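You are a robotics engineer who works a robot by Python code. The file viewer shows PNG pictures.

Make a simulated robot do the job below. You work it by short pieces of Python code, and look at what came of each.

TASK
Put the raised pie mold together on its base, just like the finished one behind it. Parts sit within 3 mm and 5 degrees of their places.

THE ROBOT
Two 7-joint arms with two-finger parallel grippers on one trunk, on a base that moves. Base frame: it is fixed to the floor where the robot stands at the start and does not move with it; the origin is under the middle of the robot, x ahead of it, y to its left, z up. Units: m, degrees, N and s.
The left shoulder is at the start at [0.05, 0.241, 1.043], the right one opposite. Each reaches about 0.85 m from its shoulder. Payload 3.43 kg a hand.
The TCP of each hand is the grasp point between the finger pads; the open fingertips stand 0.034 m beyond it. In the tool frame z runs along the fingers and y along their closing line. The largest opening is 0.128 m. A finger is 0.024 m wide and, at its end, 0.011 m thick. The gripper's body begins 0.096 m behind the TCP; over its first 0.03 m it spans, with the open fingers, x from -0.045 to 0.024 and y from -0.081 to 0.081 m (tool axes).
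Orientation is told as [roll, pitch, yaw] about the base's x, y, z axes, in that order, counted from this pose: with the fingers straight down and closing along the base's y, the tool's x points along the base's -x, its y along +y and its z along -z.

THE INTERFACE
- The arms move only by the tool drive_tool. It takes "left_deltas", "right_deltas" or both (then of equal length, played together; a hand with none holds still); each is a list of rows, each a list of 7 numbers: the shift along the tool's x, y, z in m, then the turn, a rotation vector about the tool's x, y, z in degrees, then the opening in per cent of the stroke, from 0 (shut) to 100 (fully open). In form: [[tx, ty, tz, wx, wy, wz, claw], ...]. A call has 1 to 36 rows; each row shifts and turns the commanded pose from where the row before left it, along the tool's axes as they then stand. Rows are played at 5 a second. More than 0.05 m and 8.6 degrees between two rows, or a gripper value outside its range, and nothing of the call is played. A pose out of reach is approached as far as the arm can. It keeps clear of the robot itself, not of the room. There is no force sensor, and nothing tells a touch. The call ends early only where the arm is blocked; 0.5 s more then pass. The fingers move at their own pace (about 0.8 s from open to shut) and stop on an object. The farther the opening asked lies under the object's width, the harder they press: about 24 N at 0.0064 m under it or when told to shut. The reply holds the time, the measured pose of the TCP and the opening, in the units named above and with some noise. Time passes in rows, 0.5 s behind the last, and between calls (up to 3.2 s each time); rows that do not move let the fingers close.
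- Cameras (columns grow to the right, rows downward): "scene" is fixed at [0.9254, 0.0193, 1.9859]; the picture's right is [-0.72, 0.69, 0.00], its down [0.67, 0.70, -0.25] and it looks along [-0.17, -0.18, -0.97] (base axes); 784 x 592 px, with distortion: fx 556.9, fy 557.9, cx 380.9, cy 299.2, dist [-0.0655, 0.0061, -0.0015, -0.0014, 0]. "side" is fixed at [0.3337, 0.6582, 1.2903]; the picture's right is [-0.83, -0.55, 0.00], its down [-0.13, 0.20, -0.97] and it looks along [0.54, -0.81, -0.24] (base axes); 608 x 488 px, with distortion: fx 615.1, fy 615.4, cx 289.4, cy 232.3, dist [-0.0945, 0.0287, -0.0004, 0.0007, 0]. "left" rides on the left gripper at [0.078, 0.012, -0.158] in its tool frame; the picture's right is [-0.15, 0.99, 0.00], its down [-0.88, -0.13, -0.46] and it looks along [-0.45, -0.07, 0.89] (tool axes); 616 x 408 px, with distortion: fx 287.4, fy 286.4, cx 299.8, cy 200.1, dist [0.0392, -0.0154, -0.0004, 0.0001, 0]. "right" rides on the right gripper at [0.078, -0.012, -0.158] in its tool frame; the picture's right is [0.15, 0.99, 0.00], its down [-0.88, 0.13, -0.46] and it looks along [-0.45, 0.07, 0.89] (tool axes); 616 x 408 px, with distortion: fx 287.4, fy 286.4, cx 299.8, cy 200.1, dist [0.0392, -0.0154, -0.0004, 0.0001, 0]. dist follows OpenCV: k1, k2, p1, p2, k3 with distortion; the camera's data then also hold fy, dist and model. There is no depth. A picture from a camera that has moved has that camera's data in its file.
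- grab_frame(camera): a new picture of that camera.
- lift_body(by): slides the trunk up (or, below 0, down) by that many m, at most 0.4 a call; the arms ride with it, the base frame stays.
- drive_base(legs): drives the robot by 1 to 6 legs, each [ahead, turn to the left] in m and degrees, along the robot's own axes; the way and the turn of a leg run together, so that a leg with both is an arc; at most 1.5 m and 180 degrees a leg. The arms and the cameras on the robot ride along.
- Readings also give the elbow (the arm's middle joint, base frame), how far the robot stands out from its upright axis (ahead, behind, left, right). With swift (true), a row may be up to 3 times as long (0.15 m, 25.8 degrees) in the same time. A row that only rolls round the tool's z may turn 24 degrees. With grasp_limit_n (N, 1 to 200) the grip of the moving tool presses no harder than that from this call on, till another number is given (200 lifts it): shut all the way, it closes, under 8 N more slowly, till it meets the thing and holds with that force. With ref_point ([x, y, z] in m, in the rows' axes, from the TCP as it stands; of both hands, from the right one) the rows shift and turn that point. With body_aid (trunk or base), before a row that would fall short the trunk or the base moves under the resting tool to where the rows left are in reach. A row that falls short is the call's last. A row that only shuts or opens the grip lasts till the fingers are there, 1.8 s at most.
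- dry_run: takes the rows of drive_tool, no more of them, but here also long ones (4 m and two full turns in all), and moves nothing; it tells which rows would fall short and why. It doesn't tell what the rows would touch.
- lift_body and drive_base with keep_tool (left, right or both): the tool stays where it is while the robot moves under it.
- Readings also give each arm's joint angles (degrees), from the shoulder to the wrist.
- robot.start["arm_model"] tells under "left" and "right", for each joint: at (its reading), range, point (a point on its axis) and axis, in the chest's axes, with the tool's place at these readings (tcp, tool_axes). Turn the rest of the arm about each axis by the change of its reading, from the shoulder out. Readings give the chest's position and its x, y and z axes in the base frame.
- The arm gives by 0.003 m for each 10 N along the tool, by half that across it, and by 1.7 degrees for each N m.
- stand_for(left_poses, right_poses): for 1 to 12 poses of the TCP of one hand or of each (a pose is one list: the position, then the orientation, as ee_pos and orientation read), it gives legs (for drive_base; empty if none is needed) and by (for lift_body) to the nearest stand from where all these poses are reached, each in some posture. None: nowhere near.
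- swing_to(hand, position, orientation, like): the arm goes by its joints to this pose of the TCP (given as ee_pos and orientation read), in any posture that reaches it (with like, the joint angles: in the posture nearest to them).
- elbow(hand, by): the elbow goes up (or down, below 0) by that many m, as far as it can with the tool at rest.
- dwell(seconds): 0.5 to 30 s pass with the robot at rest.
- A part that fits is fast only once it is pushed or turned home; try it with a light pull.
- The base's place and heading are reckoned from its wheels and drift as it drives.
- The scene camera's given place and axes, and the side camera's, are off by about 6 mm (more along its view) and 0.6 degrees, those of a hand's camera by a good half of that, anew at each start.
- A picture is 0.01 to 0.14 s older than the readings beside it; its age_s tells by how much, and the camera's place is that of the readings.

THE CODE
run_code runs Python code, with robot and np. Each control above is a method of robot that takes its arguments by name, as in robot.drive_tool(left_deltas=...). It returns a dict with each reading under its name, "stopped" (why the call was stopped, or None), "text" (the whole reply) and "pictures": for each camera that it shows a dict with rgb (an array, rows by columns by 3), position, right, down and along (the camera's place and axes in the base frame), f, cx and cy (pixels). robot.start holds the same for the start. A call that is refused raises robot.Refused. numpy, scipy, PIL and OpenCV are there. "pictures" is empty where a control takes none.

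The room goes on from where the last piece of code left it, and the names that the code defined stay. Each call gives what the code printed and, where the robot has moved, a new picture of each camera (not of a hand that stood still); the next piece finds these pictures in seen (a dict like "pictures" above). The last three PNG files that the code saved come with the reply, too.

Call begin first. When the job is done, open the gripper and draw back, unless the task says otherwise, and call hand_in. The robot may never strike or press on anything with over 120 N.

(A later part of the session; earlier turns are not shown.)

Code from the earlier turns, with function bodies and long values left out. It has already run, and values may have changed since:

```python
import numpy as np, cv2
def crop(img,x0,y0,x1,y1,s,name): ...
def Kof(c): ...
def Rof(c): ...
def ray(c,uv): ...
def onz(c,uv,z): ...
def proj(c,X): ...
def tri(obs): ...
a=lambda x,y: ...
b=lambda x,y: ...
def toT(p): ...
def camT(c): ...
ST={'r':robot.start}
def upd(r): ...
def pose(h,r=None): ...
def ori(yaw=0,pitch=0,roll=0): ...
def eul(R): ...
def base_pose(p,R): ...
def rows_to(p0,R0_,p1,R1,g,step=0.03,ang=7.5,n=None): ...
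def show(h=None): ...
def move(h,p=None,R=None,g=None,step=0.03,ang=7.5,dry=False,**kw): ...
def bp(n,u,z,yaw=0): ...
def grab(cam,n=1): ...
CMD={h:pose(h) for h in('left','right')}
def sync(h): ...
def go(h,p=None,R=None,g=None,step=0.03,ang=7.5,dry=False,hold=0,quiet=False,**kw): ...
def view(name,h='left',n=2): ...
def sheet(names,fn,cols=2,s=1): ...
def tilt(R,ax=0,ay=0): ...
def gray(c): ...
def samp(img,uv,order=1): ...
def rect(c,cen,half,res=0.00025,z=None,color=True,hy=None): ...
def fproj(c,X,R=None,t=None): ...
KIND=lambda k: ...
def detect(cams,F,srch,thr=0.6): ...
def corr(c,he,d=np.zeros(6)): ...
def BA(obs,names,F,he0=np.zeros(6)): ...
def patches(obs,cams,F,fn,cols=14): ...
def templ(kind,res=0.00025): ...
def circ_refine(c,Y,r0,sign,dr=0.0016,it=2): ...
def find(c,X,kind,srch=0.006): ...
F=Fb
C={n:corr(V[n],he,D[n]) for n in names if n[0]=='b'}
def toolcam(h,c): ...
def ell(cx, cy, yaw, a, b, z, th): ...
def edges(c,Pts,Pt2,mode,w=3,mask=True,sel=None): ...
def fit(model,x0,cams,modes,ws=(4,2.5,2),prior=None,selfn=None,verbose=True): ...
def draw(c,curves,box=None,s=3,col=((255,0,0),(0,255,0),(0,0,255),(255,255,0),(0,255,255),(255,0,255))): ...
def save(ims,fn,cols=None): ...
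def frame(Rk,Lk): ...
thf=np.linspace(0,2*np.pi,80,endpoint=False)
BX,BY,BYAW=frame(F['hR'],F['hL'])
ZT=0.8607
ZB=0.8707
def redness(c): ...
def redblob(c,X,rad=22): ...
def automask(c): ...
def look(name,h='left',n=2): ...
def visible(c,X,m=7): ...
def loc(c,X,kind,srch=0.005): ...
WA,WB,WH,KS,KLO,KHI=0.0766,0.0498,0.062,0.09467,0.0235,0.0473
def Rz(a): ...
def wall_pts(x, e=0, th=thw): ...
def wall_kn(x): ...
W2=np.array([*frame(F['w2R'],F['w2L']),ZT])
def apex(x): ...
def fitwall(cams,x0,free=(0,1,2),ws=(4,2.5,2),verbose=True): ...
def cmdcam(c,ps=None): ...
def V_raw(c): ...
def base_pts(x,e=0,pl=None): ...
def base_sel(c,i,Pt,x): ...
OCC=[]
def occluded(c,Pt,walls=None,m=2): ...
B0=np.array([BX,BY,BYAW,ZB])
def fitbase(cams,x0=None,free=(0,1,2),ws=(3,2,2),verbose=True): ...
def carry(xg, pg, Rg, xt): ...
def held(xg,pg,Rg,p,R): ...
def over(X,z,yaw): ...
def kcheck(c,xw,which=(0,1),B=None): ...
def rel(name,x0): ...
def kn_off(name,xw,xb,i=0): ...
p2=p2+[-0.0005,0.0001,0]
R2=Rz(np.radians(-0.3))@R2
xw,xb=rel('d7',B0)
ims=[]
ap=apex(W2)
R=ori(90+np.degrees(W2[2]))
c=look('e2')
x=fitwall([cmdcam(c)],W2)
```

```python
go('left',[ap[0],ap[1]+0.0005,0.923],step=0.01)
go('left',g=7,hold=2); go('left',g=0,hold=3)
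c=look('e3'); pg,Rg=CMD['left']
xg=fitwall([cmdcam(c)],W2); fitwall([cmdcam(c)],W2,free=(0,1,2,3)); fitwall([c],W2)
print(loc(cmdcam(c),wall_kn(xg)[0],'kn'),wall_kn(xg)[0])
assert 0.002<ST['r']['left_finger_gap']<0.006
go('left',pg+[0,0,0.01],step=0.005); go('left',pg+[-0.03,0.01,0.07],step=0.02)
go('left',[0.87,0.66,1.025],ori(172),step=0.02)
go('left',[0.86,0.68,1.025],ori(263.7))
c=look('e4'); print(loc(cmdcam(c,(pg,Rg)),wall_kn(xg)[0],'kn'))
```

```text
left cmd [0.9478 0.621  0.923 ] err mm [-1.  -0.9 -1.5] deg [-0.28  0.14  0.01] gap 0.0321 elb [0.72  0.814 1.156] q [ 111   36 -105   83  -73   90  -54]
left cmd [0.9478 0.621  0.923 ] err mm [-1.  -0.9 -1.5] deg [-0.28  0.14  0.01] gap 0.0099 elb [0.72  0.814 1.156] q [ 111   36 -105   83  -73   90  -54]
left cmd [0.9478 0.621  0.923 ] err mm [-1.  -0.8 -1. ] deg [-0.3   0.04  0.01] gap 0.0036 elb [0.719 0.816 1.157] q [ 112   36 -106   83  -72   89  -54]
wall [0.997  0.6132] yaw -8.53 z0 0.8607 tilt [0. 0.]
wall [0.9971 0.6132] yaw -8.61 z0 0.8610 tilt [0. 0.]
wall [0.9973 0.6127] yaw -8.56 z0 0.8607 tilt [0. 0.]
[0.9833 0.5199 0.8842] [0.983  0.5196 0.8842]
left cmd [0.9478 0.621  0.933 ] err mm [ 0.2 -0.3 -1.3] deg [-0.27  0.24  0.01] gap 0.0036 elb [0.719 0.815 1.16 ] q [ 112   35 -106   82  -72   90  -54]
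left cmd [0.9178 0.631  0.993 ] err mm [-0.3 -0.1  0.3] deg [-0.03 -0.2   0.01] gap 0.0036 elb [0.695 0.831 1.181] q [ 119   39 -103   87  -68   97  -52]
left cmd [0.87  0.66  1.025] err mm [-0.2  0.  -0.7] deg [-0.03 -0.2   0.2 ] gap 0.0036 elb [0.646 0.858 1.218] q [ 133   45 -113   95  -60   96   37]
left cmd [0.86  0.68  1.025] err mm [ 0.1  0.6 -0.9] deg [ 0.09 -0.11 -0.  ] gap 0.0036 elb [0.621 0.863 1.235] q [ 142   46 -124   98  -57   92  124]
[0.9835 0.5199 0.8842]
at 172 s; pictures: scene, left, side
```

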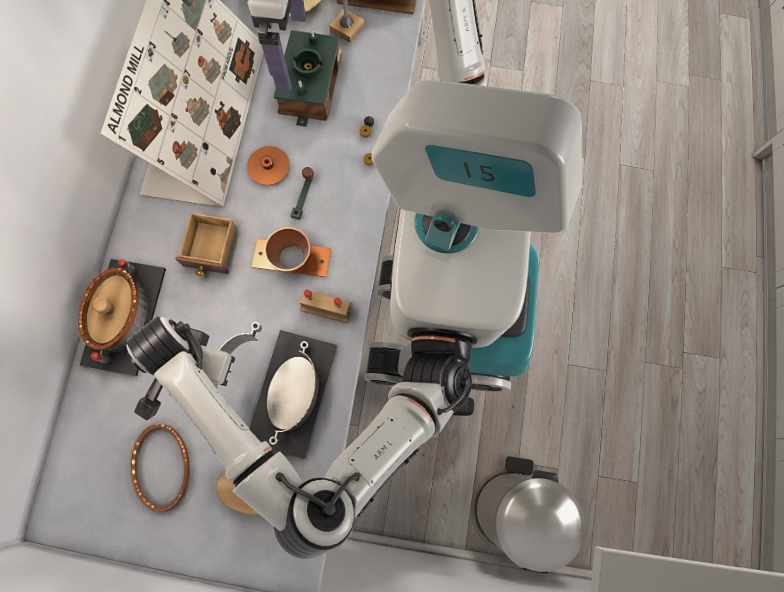

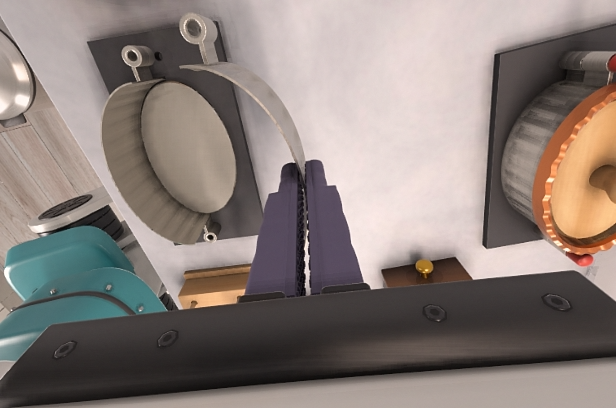

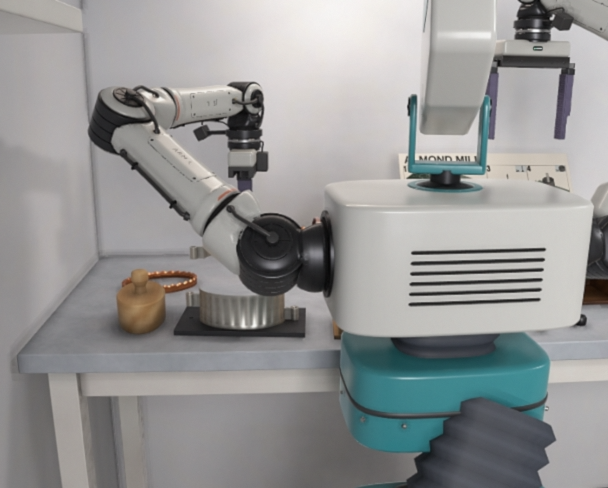

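```python
B2=B0+[0,0,np.pi,0]; ex=Rz(BYAW)[:,0]; ey=Rz(BYAW)[:,1]
xg=np.array([0.9972,0.6133,np.radians(-8.45),ZT])
pt,Rt=carry(xg,pg,Rg,B2); print(pt,eul(Rt))
go('left',pt+ex*0.026+[0,0,0.085],Rt,step=0.02)
go('left',pt+ex*0.024+[0,0,0.03],step=0.012)
def heldnow():
    p,R=CMD['left']; dR=R@Rg.T; o=p+dR@(np.array([xg[0],xg[1],xg[3]])-pg); return np.array([o[0],o[1],(xg[2]+np.arctan2(dR[1,0],dR[0,0]))%(2*np.pi),o[2]])
def rel2(name,zfix=None):
    c=cmdcam(look(name)); x0=heldnow(); OCC[:]=[B0,x0]
    xb=fitbase([c],free=(0,1,2,3),verbose=False); xw=fitwall([c],x0,verbose=False); dy=(np.degrees(xw[2]-xb[2])+90)%180-90
    d=Rz(xb[2]).T@np.r_[(xw[:2]-xb[:2]),x0[3]-xb[3]]
    print(name,'wall-base (base axes) mm',(d*1e3).round(2),'yaw %.2f'%dy,'| held-fit',((xw[:2]-x0[:2])*1e3).round(2),round(np.degrees(xw[2]-x0[2]),2),'| base',((xb-B0)[[0,1,3]]*1e3).round(2))
    hs=[k.mean(0) for k in base_pts(xb)[1:3]]
    y=loc(c,wall_kn(xw)[0],'kn')
    if y is not None: print('   own low knuckle - hole L',(Rz(xb[2]).T@(y-hs[1])*1e3)[:2].round(2))
    y=loc(c,wall_kn(xb)[1],'kn')
    if y is not None: print('   w1 high knuckle - hole L',(Rz(xb[2]).T@(y-hs[1])*1e3)[:2].round(2))
    return c,xw,xb
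c,xw,xb=rel2('e5')
go('left',pt+ex*0.022+[0,0,0.005],step=0.008)
c,xw,xb=rel2('e6')
save([draw(c,wall_pts(xw)+base_pts(xb),box=(50,0,400,330),s=3)],'a.png')
```

```text
[0.7884 0.6834 0.933 ] [  0.       0.     -95.8391]
left cmd [0.8143 0.6805 1.018 ] err mm [-1.  -0.9 -2.1] deg [-0.12 -0.19 -0.16] gap 0.0036 elb [0.596 0.885 1.226] q [ 146   52 -124  108  -57   93  130]
left cmd [0.8123 0.6807 0.963 ] err mm [-0.8 -1.2 -0.3] deg [-0.12 -0.19 -0.16] gap 0.0036 elb [0.6   0.895 1.2  ] q [ 139   56 -124  115  -63   88  134]
e5 wall-base (base axes) mm [24.46 -1.32 29.07] yaw -0.15 | held-fit [ 0.57 -0.02] 0.41 | base [0.22 1.1  0.93]
   own low knuckle - hole L [24.84 -1.27]
   w1 high knuckle - hole L [ 0.41 -0.07]
left cmd [0.8103 0.681  0.938 ] err mm [ 0.7 -1.9 -0.6] deg [-0.11 -0.09 -0.16] gap 0.0036 elb [0.607 0.901 1.191] q [ 137   57 -125  117  -66   85  135]
e6 wall-base (base axes) mm [22.82 -0.87  3.93] yaw -0.24 | held-fit [ 0.46 -0.01] 0.19 | base [-0.29  0.78  1.07]
   own low knuckle - hole L [23.21 -0.79]
   w1 high knuckle - hole L [-0.15  0.42]
at 177 s; pictures: scene, left, side, a.png
```

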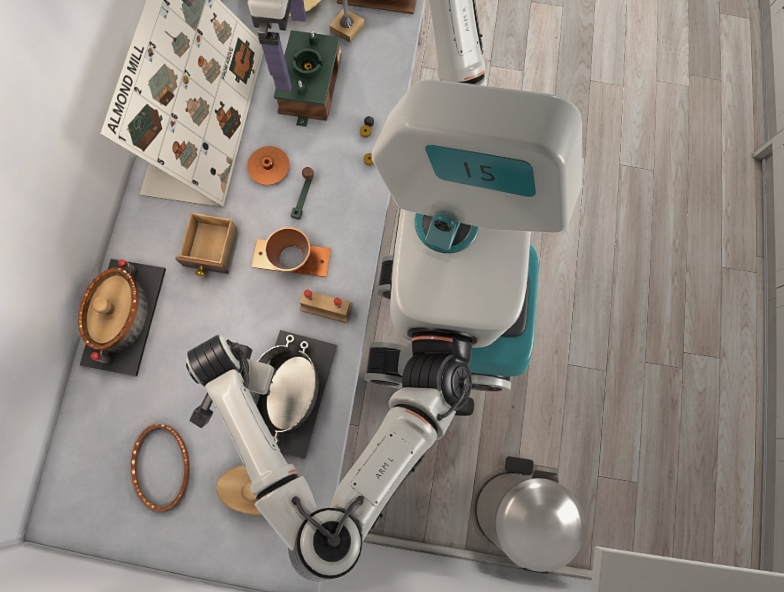

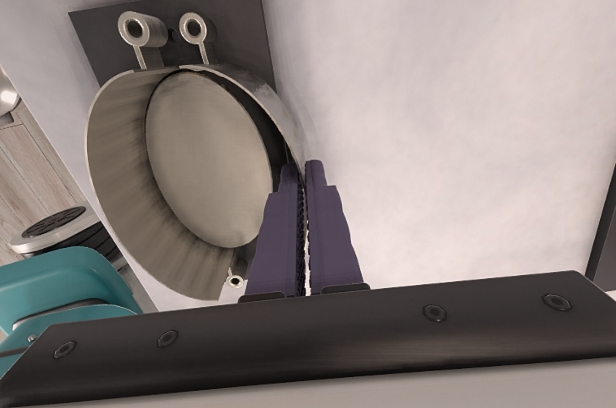

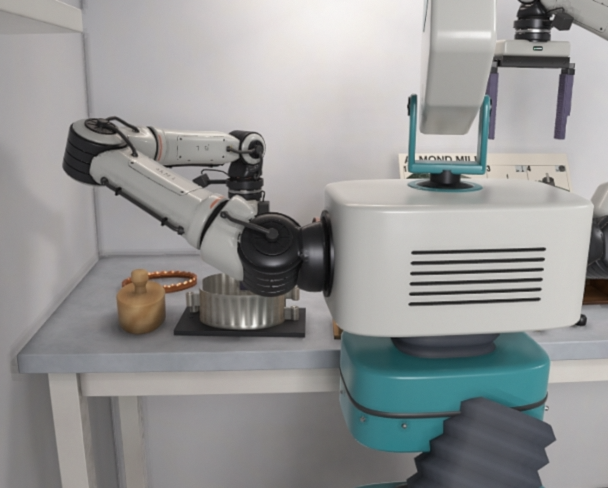

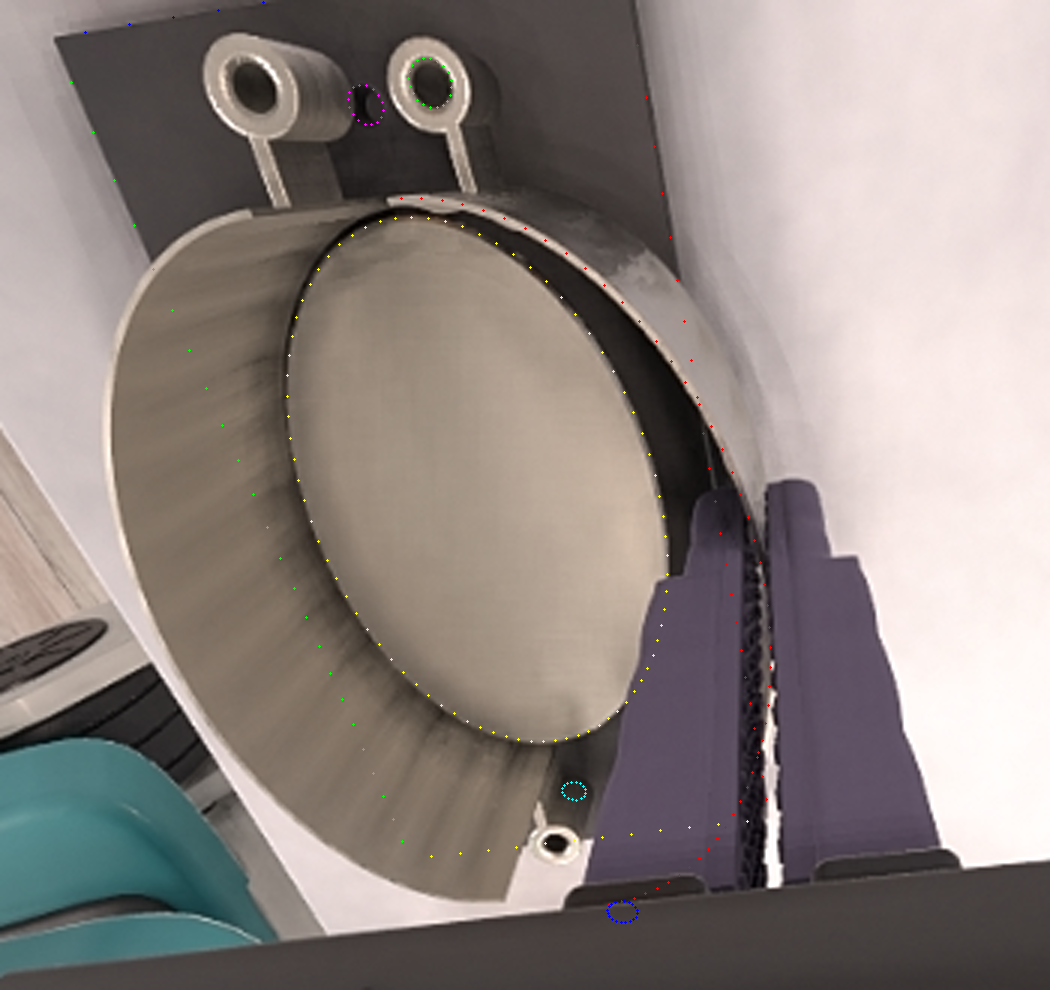

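```python
pq=pt+ey*0.0008+[0,0,0.0008]
go('left',pq+ex*0.020,step=0.002,hold=1)
c,xw,xb=rel2('e7')
go('left',g=6,hold=2); go('left',g=0,hold=3)
c,xw,xb=rel2('e8')
fitwall([c],xw,free=(0,1,2,3))
```

```text
left cmd [0.8084 0.682  0.9338] err mm [ 0.2 -0.2 -1.1] deg [-0.11 -0.09 -0.16] gap 0.0036 elb [0.604 0.9   1.188] q [ 136   58 -125  118  -67   85  135]
e7 wall-base (base axes) mm [20.8   0.7   0.28] yaw -0.12 | held-fit [ 0.56 -0.05] 0.3 | base [-0.23 -0.01  0.52]
   own low knuckle - hole L [21.06  0.8 ]
   w1 high knuckle - hole L [0.32 0.16]
left cmd [0.8084 0.682  0.9338] err mm [ 0.3 -0.1 -1.1] deg [-0.12 -0.19 -0.16] gap 0.0069 elb [0.604 0.9   1.188] q [ 136   58 -125  118  -67   85  135]
left cmd [0.8084 0.682  0.9338] err mm [ 0.3 -0.1 -1.1] deg [-0.11 -0.09 -0.16] gap 0.0034 elb [0.604 0.9   1.188] q [ 136   58 -125  118  -67   85  135]
e8 wall-base (base axes) mm [20.8   0.72  0.26] yaw -0.14 | held-fit [ 0.54 -0.11] 0.21 | base [-0.26 -0.07  0.54]
   own low knuckle - hole L [20.97  0.92]
   w1 high knuckle - hole L [0.22 0.23]
wall [0.7597 0.6875] yaw 173.76 z0 0.8743 tilt [0. 0.]
at 181 s; pictures: scene, left, side
```

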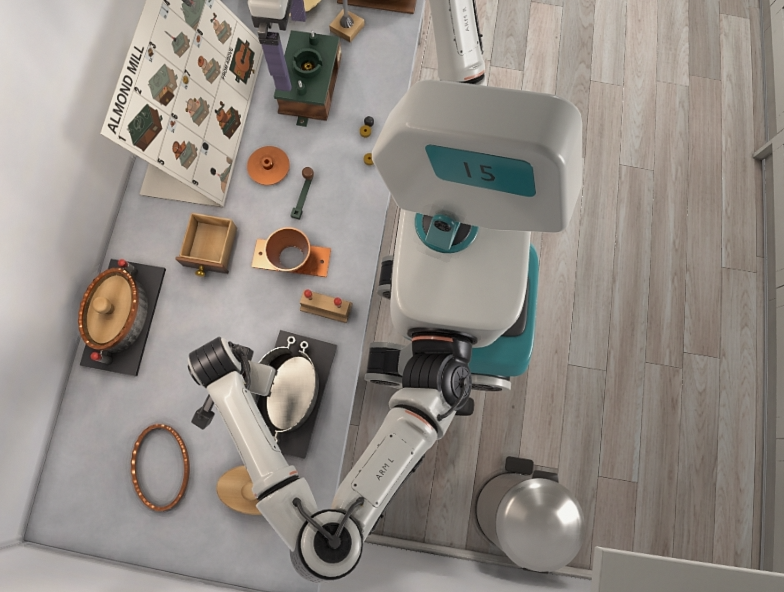

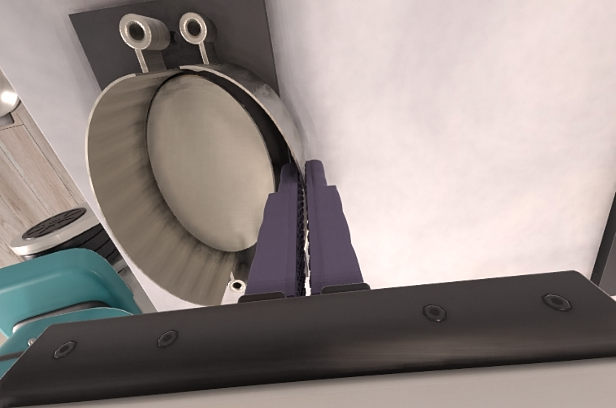

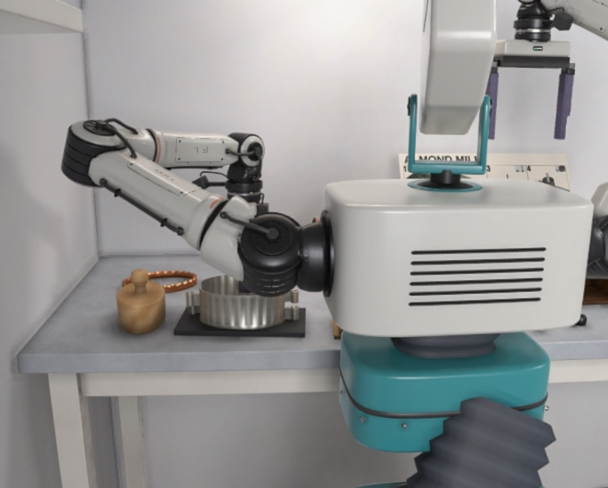

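```python
pq=pt+ey*0.0003+[0,0,0.0010]
go('left',pq+ex*0.011,step=0.002); c,xw,xb=rel2('e9')
y=loc(c,wall_kn(xb)[0],'kn'); print('w1 low',None if y is None else ((y-wall_kn(xb)[0])*1e3).round(2))
y=loc(c,wall_kn(xb)[1],'kn')
if y is not None and np.linalg.norm((y-wall_kn(xb)[1])[:2])<0.001:
    go('left',pq+ex*0.003,step=0.002); c,xw,xb=rel2('e10')
save([draw(c,wall_pts(xw)+wall_pts(xb),box=(50,0,400,330),s=3)],'a.png')
```

```text
left cmd [0.7994 0.6825 0.934 ] err mm [-0.2 -0.3 -1.2] deg [-0.12 -0.19 -0.16] gap 0.0034 elb [0.598 0.908 1.185] q [ 137   59 -125  120  -67   85  136]
e9 wall-base (base axes) mm [11.28  0.01 -0.91] yaw 0.02 | held-fit [ 0.5 -0.1] 0.23 | base [0.25 0.18 1.91]
   own low knuckle - hole L [11.14  0.1 ]
   w1 high knuckle - hole L [ 0.1  -0.36]
w1 low None
left cmd [0.7914 0.6833 0.934 ] err mm [ 0.5 -1.3 -1.9] deg [-0.11 -0.09 -0.16] gap 0.0034 elb [0.593 0.909 1.184] q [ 138   60 -125  121  -67   86  136]
e10 wall-base (base axes) mm [ 6.34 -0.61  3.  ] yaw -0.10 | held-fit [ 0.79 -0.34] 0.23 | base [-2.43  0.9  -2.  ]
   w1 high knuckle - hole L [0.41 0.97]
at 185 s; pictures: scene, left, side, a.png
```

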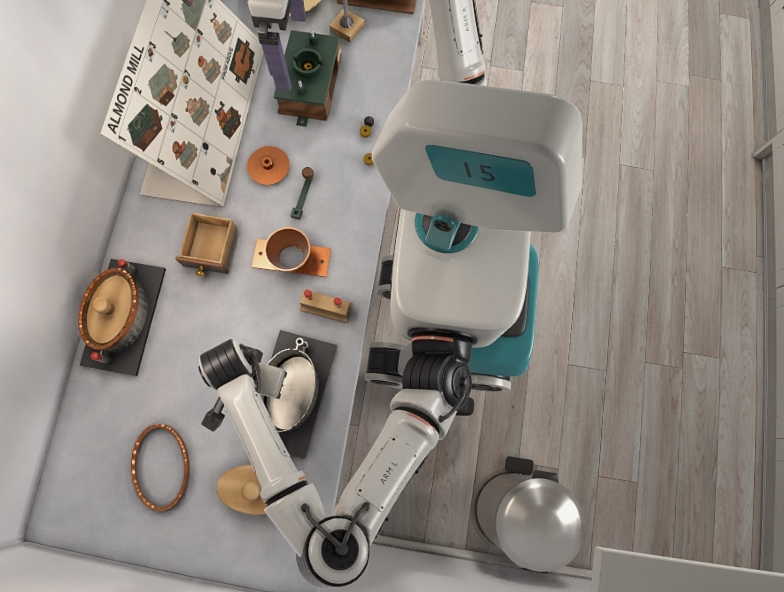

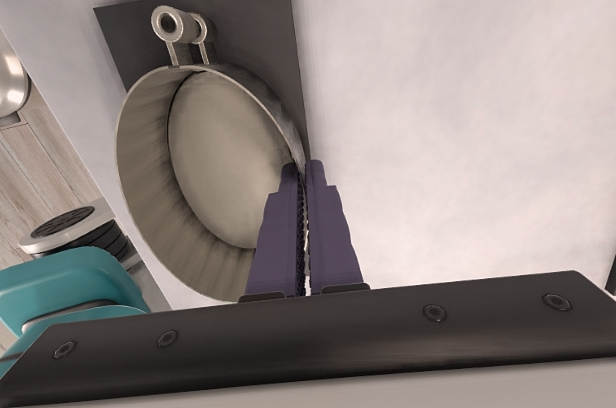

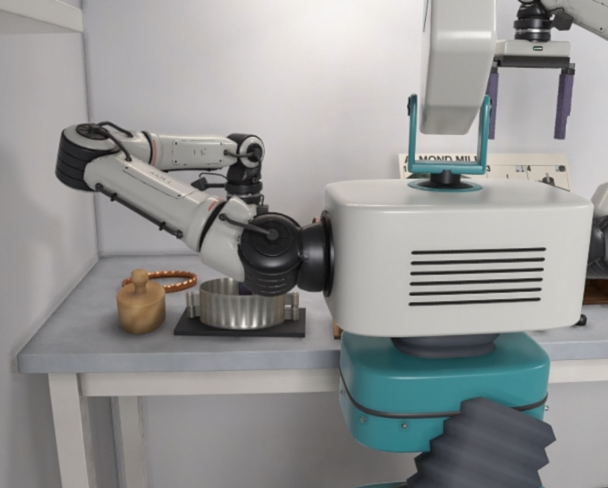

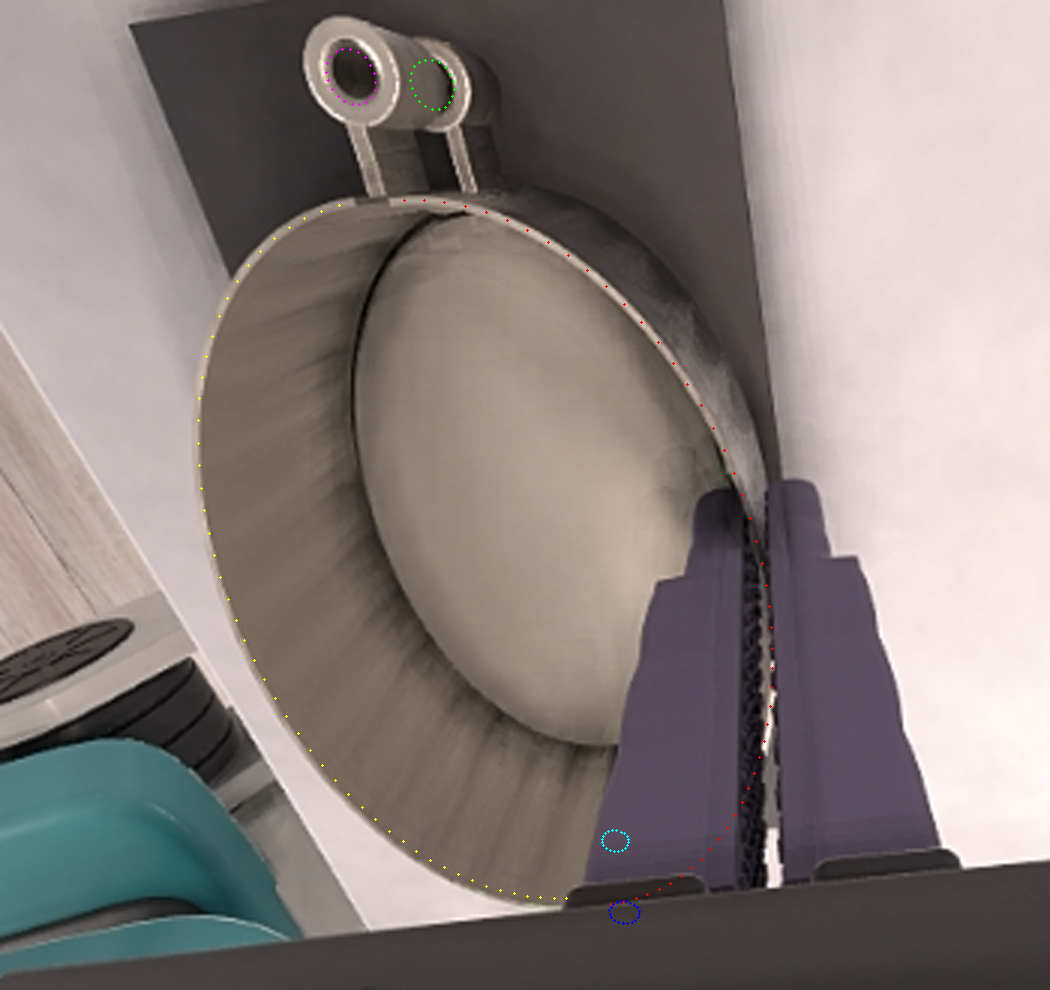

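```python
SG=1
def fitbase(cams,x0=None,free=(0,1,2),ws=(3,2,2),verbose=True):
    x0=np.array(B0 if x0 is None else x0); free=list(free)
    def mk(y): x=x0.copy(); x[free]=y; return x
    x=mk(fit(lambda y,e:base_pts(mk(y),e),x0[free],cams,[-1,1,1,1,-1,-1,1],ws=ws,selfn=lambda c,i,Pt,y:base_sel(c,i,Pt,mk(y)),verbose=False))
    if verbose: print('base',x[:2],'yaw %.2f'%np.degrees(x[2]),'z %.4f'%x[3])
    return x
def rel3(name,new=True):
    c=cmdcam(look(name) if new else C[name]); p,R=c['cmd']; dR=R@Rg.T; o=p+dR@(np.array([xg[0],xg[1],xg[3]])-pg); x0=np.array([o[0],o[1],(xg[2]+np.arctan2(dR[1,0],dR[0,0]))%(2*np.pi),o[2]])
    OCC[:]=[B0,x0]; xb=fitbase([c],B0+[0,0,0,0.0008],verbose=False); xw=fitwall([c],x0,verbose=False); x1=fitwall([c],xb,verbose=False)
    for nm,x in(('w2',xw),('w1',x1)): print(name,nm,'- base mm',(Rz(xb[2])[:2,:2].T@(x[:2]-xb[:2])*1e3).round(2),'yaw %.2f'%((np.degrees(x[2]-xb[2])+90)%180-90))
    print('   base',((xb-B0)[:2]*1e3).round(2),round(np.degrees(xb[2]-B0[2]),2)); return c,xw,xb
for n in('e8','e9','e10'): c,xw,xb=rel3(n,False)
save([draw(c,base_pts(xb),box=(50,0,400,330),s=3)],'a.png')
```

```text
e8 w2 - base mm [20.63  0.57] yaw -0.40
e8 w1 - base mm [-0.46  0.24] yaw -0.72
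   base [-0.08 -0.03] 0.61
e9 w2 - base mm [11.69  0.09] yaw -0.13
e9 w1 - base mm [-0.33  0.12] yaw -0.47
   base [-0.14  0.1 ] 0.41
e10 w2 - base mm [ 4.89 -0.9 ] yaw -0.01
e10 w1 - base mm [-0.07  0.15] yaw -0.28
   base [-0.93  1.02] 0.26
at 185 s; pictures: a.png
```

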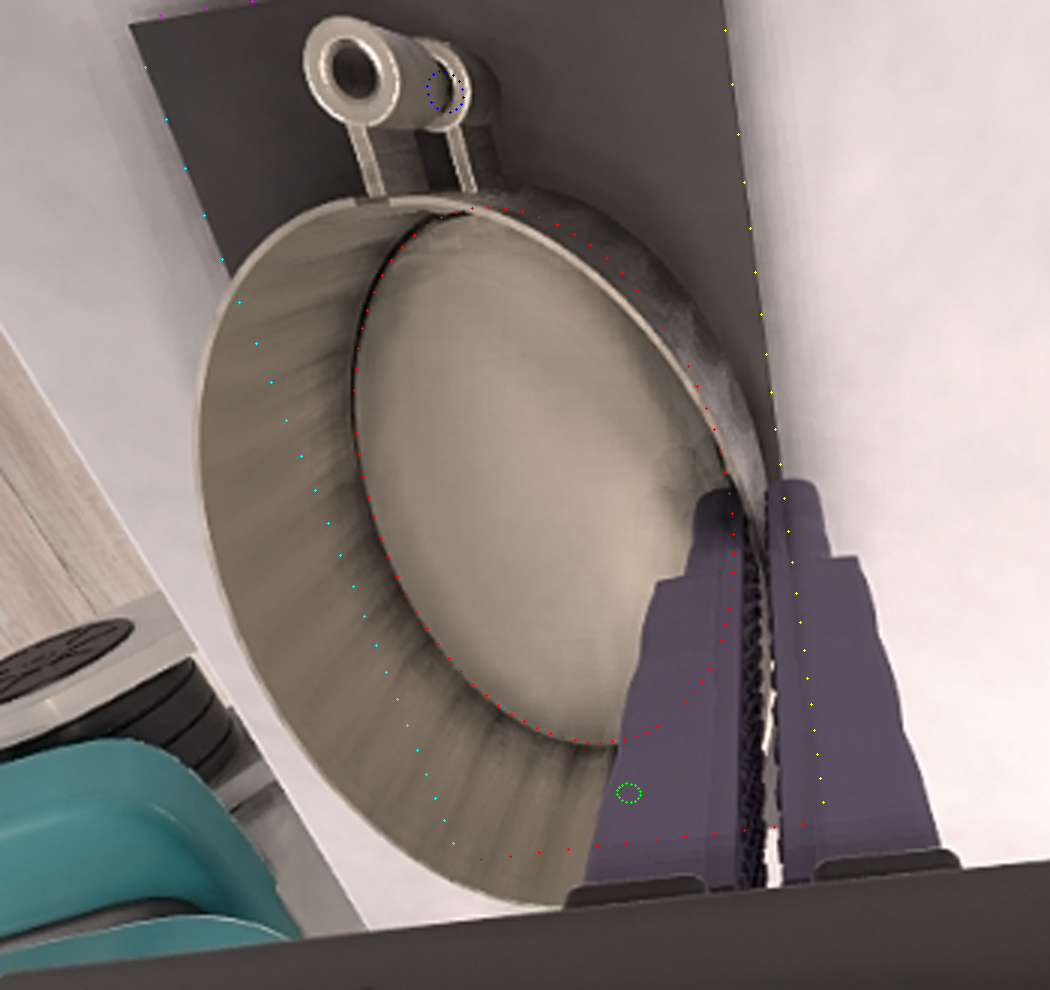

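```python
p3=CMD['left'][0]-ex*0.0038+ey*0.0007+[0,0,0.0003]
go('left',p3,step=0.001); c,xw,xb=rel3('e11')
save([draw(c,wall_pts(xw)+wall_pts(xb),box=(120,0,260,110),s=7)],'a.png')
```

```text
left cmd [0.7877 0.6845 0.9343] err mm [ 0.8 -1.3 -1.6] deg [-0.11 -0.09 -0.16] gap 0.0034 elb [0.591 0.911 1.183] q [ 138   60 -125  122  -67   86  137]
e11 w2 - base mm [ 0.87 -0.61] yaw 0.42
e11 w1 - base mm [-2.16 -0.93] yaw -1.24
   base [-0.49  1.52] 0.45
at 186 s; pictures: scene, left, side, a.png
```

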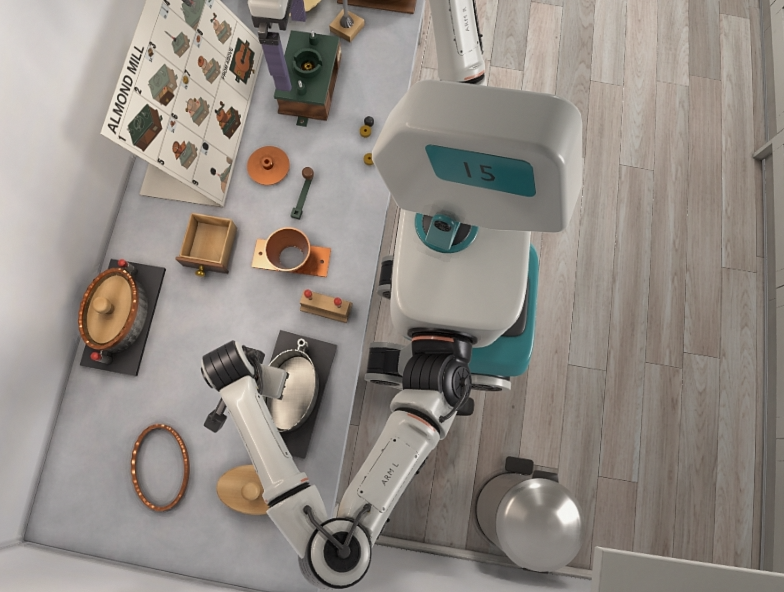

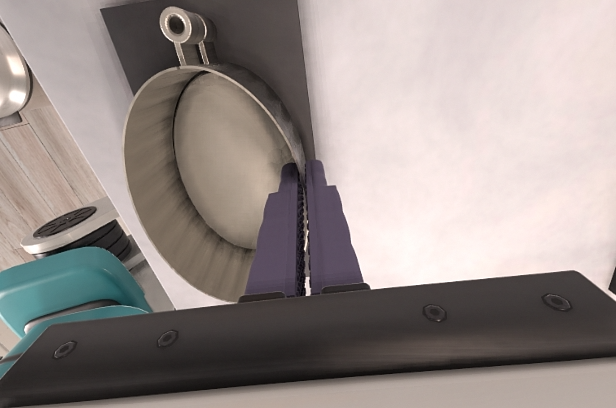

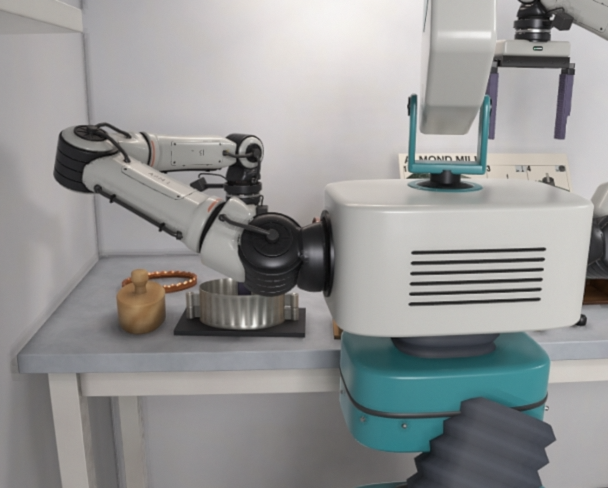

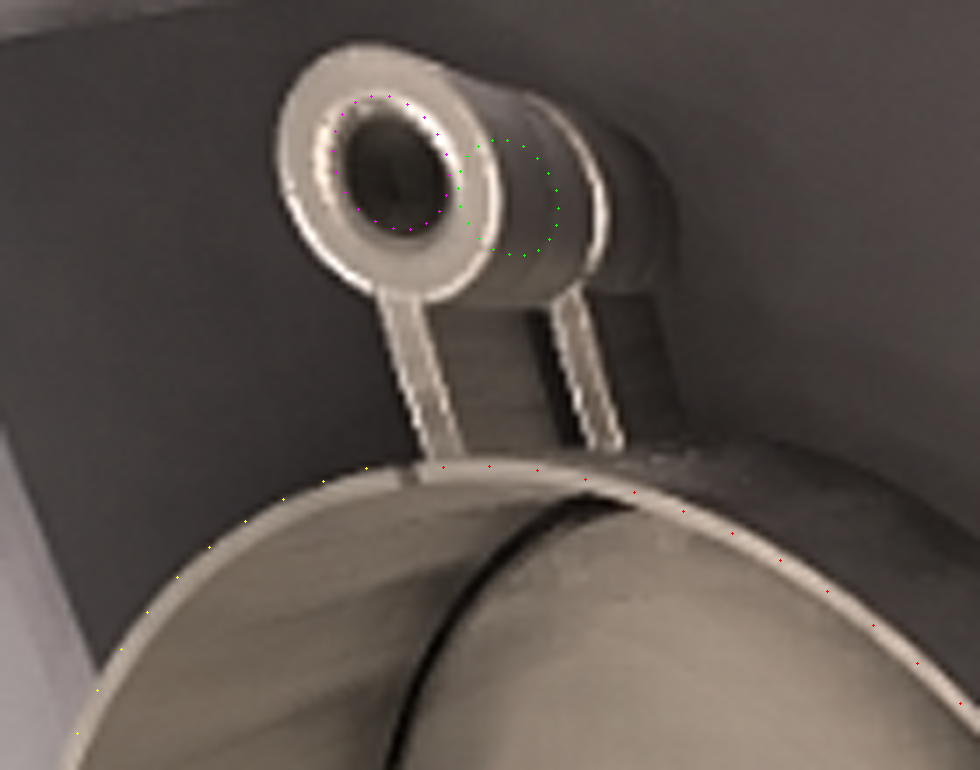

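```python
x1=fitwall([c],xb)
save([draw(c,wall_pts(xb)[:1]+wall_pts(x1)[:1],box=(100,40,300,320),s=4),draw(cmdcam(C['e10']),wall_pts(B0+[-.00093,.001,0.004,.0008])[:1],box=(100,40,300,320),s=4)],'a.png')
sc=grab('scene',2); sd_=grab('side',2)
save([cv2.resize(sc['rgb'][325:385,270:330],None,fx=10,fy=10,interpolation=cv2.INTER_CUBIC),cv2.resize(sd_['rgb'][275:335,260:320],None,fx=10,fy=10,interpolation=cv2.INTER_CUBIC)],'b.png')
```

```text
wall [0.736 0.69 ] yaw -7.07 z0 0.8715 tilt [0. 0.]
at 186 s; pictures: a.png, b.png
```

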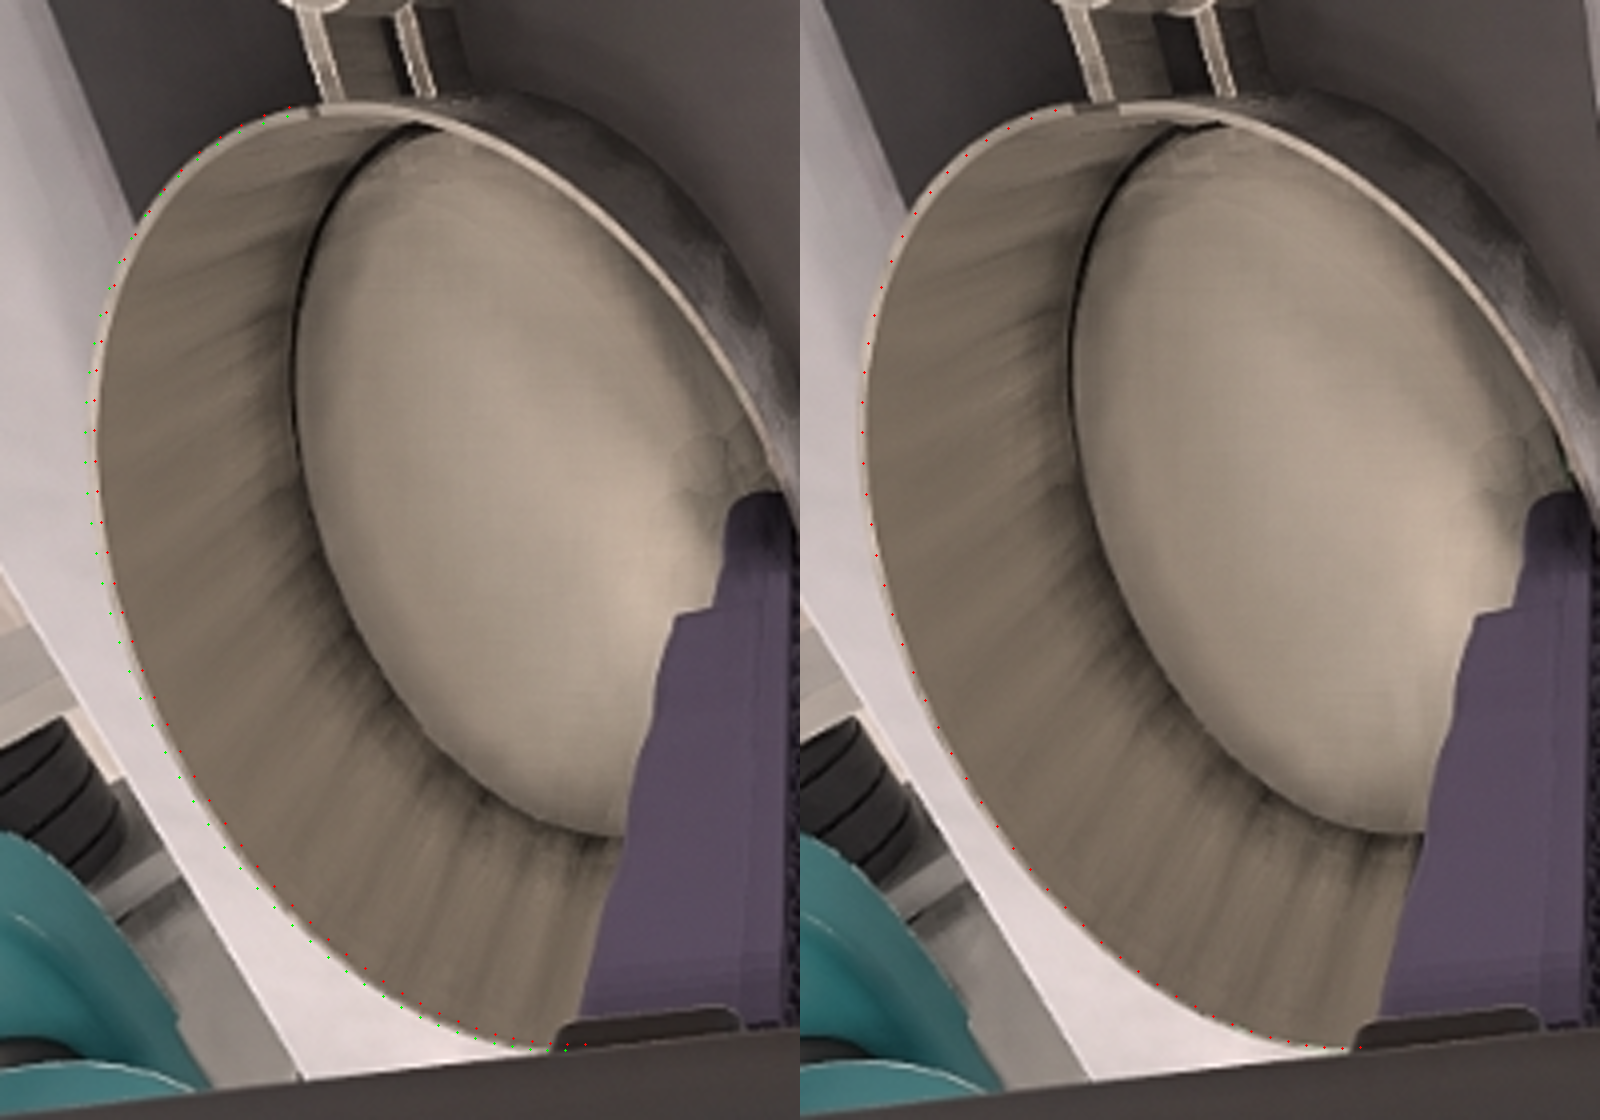

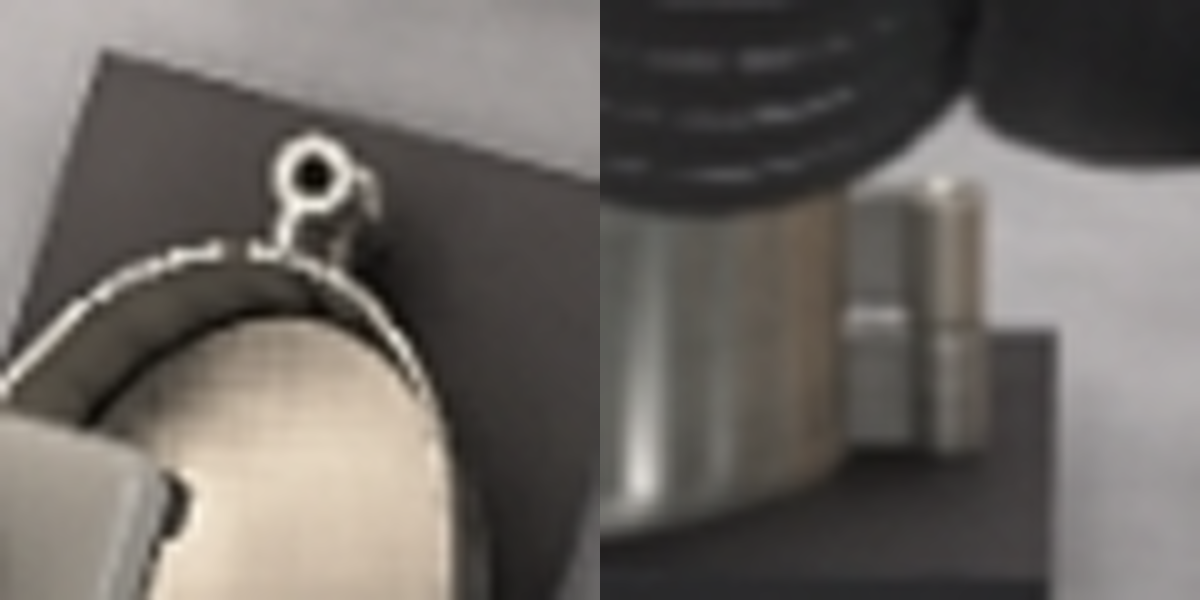

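```python
p,R=CMD['left']; piv=F['hL'].copy(); dR=Rz(np.radians(-0.7))
go('left',piv+dR@(p-piv)+ey*0.0003,dR@R,hold=1); c,xw,xb=rel3('e12')
p3=CMD['left'][0]
go('left',g=6,hold=2); go('left',g=18,hold=1)
go('left',p3+[0,0,0.06],step=0.012)
OCC[:]=[B0,B2]
go('left',*over(F['hL'],0.985,255),g=100); look('f1')
go('left',[0.76,0.69,1.0],ori(170))
go('left',*over(F['hR'],0.985,90)); look('f2')
for n in('f1','f2'):
    print(n); kcheck(C[n],B0,(1,)); kcheck(C[n],B2,(1,))
save([rect(C['f1'],wall_kn(B0)[1]-ey*0.005,0.02,0.00008)[0],rect(C['f2'],wall_kn(B2)[1]+ey*0.005,0.02,0.00008)[0]],'a.png')
```

```text
left cmd [0.7865 0.6843 0.9343] err mm [ 0.1 -1.  -0.7] deg [-0.12 -0.19 -0.06] gap 0.0034 elb [0.59  0.908 1.178] q [ 138   61 -125  122  -67   86  136]
e12 w2 - base mm [-0.4   0.15] yaw -0.24
e12 w1 - base mm [-2.06 -0.16] yaw -1.19
   base [-0.49  1.  ] 0.17
left cmd [0.7865 0.6843 0.9343] err mm [-0.1 -1.1 -0.8] deg [-0.12 -0.19 -0.06] gap 0.0069 elb [0.59  0.908 1.178] q [ 138   61 -125  122  -67   86  136]
left cmd [0.7865 0.6843 0.9343] err mm [-0.1 -1.1 -0.8] deg [-0.12 -0.19 -0.06] gap 0.0229 elb [0.59  0.908 1.178] q [ 138   61 -125  122  -67   86  136]
left cmd [0.7865 0.6843 0.9943] err mm [ 1.2 -0.6 -2.2] deg [-0.12 -0.19 -0.16] gap 0.0229 elb [0.589 0.909 1.198] q [ 143   59 -120  117  -60   94  134]
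left cmd [0.7218 0.7123 0.985 ] err mm [ 0.9 -1.8 -1.6] deg [-0.1   0.03  0.1 ] gap 0.128 elb [0.539 0.936 1.155] q [ 149   72 -120  129  -60  101  129]
left cmd [0.76 0.69 1.  ] err mm [ 0.3  0.3 -1.3] deg [ 0.02  0.1  -0.1 ] gap 0.128 elb [0.577 0.922 1.174] q [ 138   64 -110  121  -61  100   45]
left cmd [0.7363 0.6707 0.985 ] err mm [-0.1 -0.5 -1.6] deg [0.1 0.  0. ] gap 0.128 elb [0.581 0.921 1.164] q [ 132   65 -103  128  -61   99  -28]
f1
  knuckle high at L off mm [-0.32  0.75] base off [ 0.1 -0.1]
  knuckle high at R off mm [-0.03  0.67] base off [ 0.1 -0.1]
f2
  knuckle high at L off mm [-0.14  0.18] base off [-0.1 -0.2]
  knuckle high at R off mm [-0.11 -0.01] base off [-0.1 -0.2]
at 199 s; pictures: scene, left, side, a.png
```

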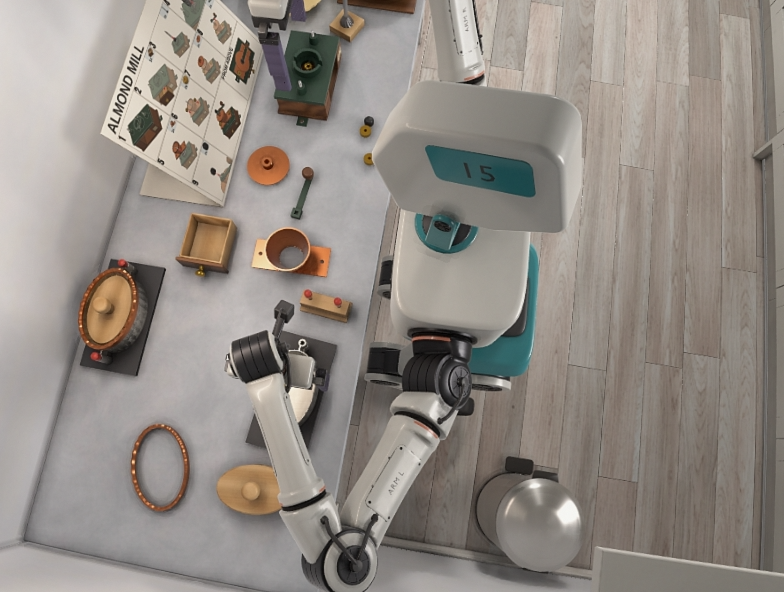

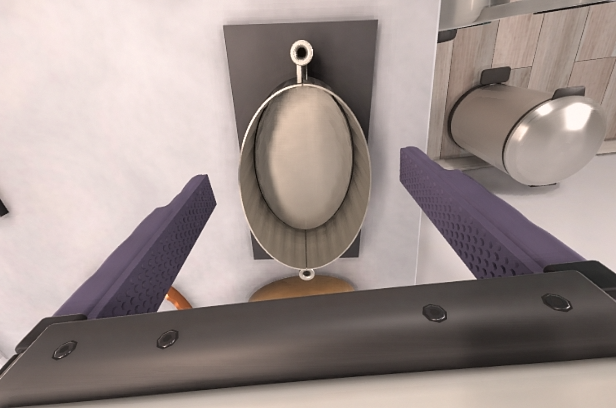

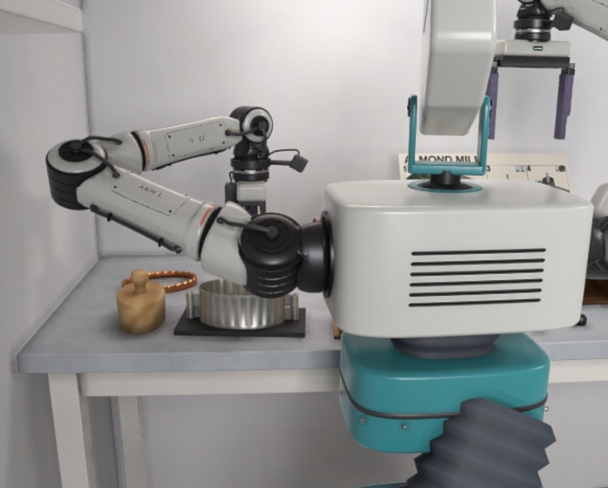

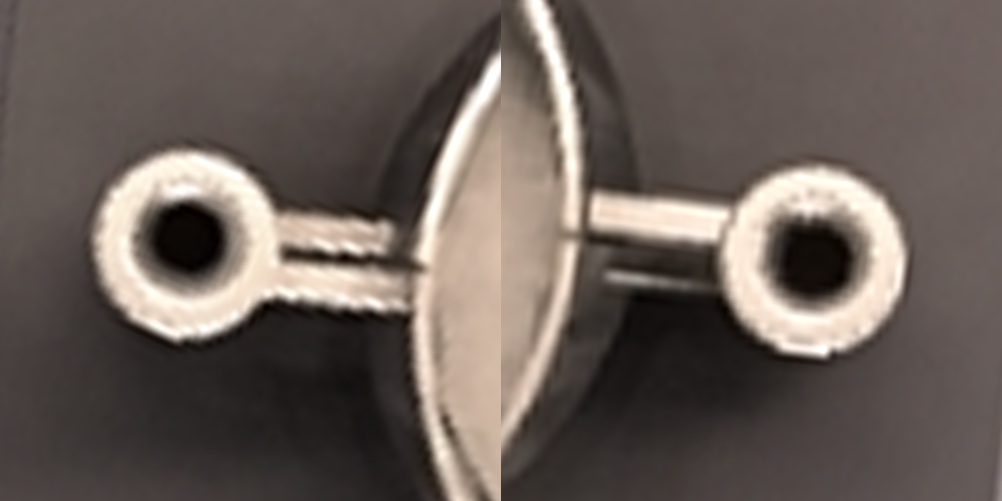

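```python
go('left',[0.735,0.55,1.01],ori(84),g=24)
go('left',[0.7322,0.5023,1.0],ori(84)); look('g1')
go('left',[0.7322,0.5023,1.0],ori(174)); look('g2')
go('left',[0.70,0.535,1.0],ori(174)); look('g3')
sheet(['g1','g2','g3'],'a.png')
```

```text
left cmd [0.735 0.55  1.01 ] err mm [ 1.4 -1.5 -1.4] deg [0.01 0.1  0.4 ] gap 0.0309 elb [0.655 0.835 1.233] q [133  41 -99 122 -53  90 -18]
left cmd [0.7322 0.5023 1.    ] err mm [ 0.1  0.  -2.4] deg [ 0.09 -0.11  0.5 ] gap 0.0309 elb [0.682 0.8   1.241] q [131  32 -98 120 -53  86 -12]
left cmd [0.7322 0.5023 1.    ] err mm [ 0.4 -0.8 -1.7] deg [-0.09  0.11  0.4 ] gap 0.0309 elb [0.636 0.78  1.296] q [ 147   28 -115  119  -43   75   67]
left cmd [0.7   0.535 1.   ] err mm [ 0.2  1.  -1.3] deg [-0.22 -0.18  0.2 ] gap 0.0309 elb [0.607 0.814 1.293] q [ 152   35 -116  128  -42   76   68]
at 206 s; pictures: scene, left, side, a.png
```

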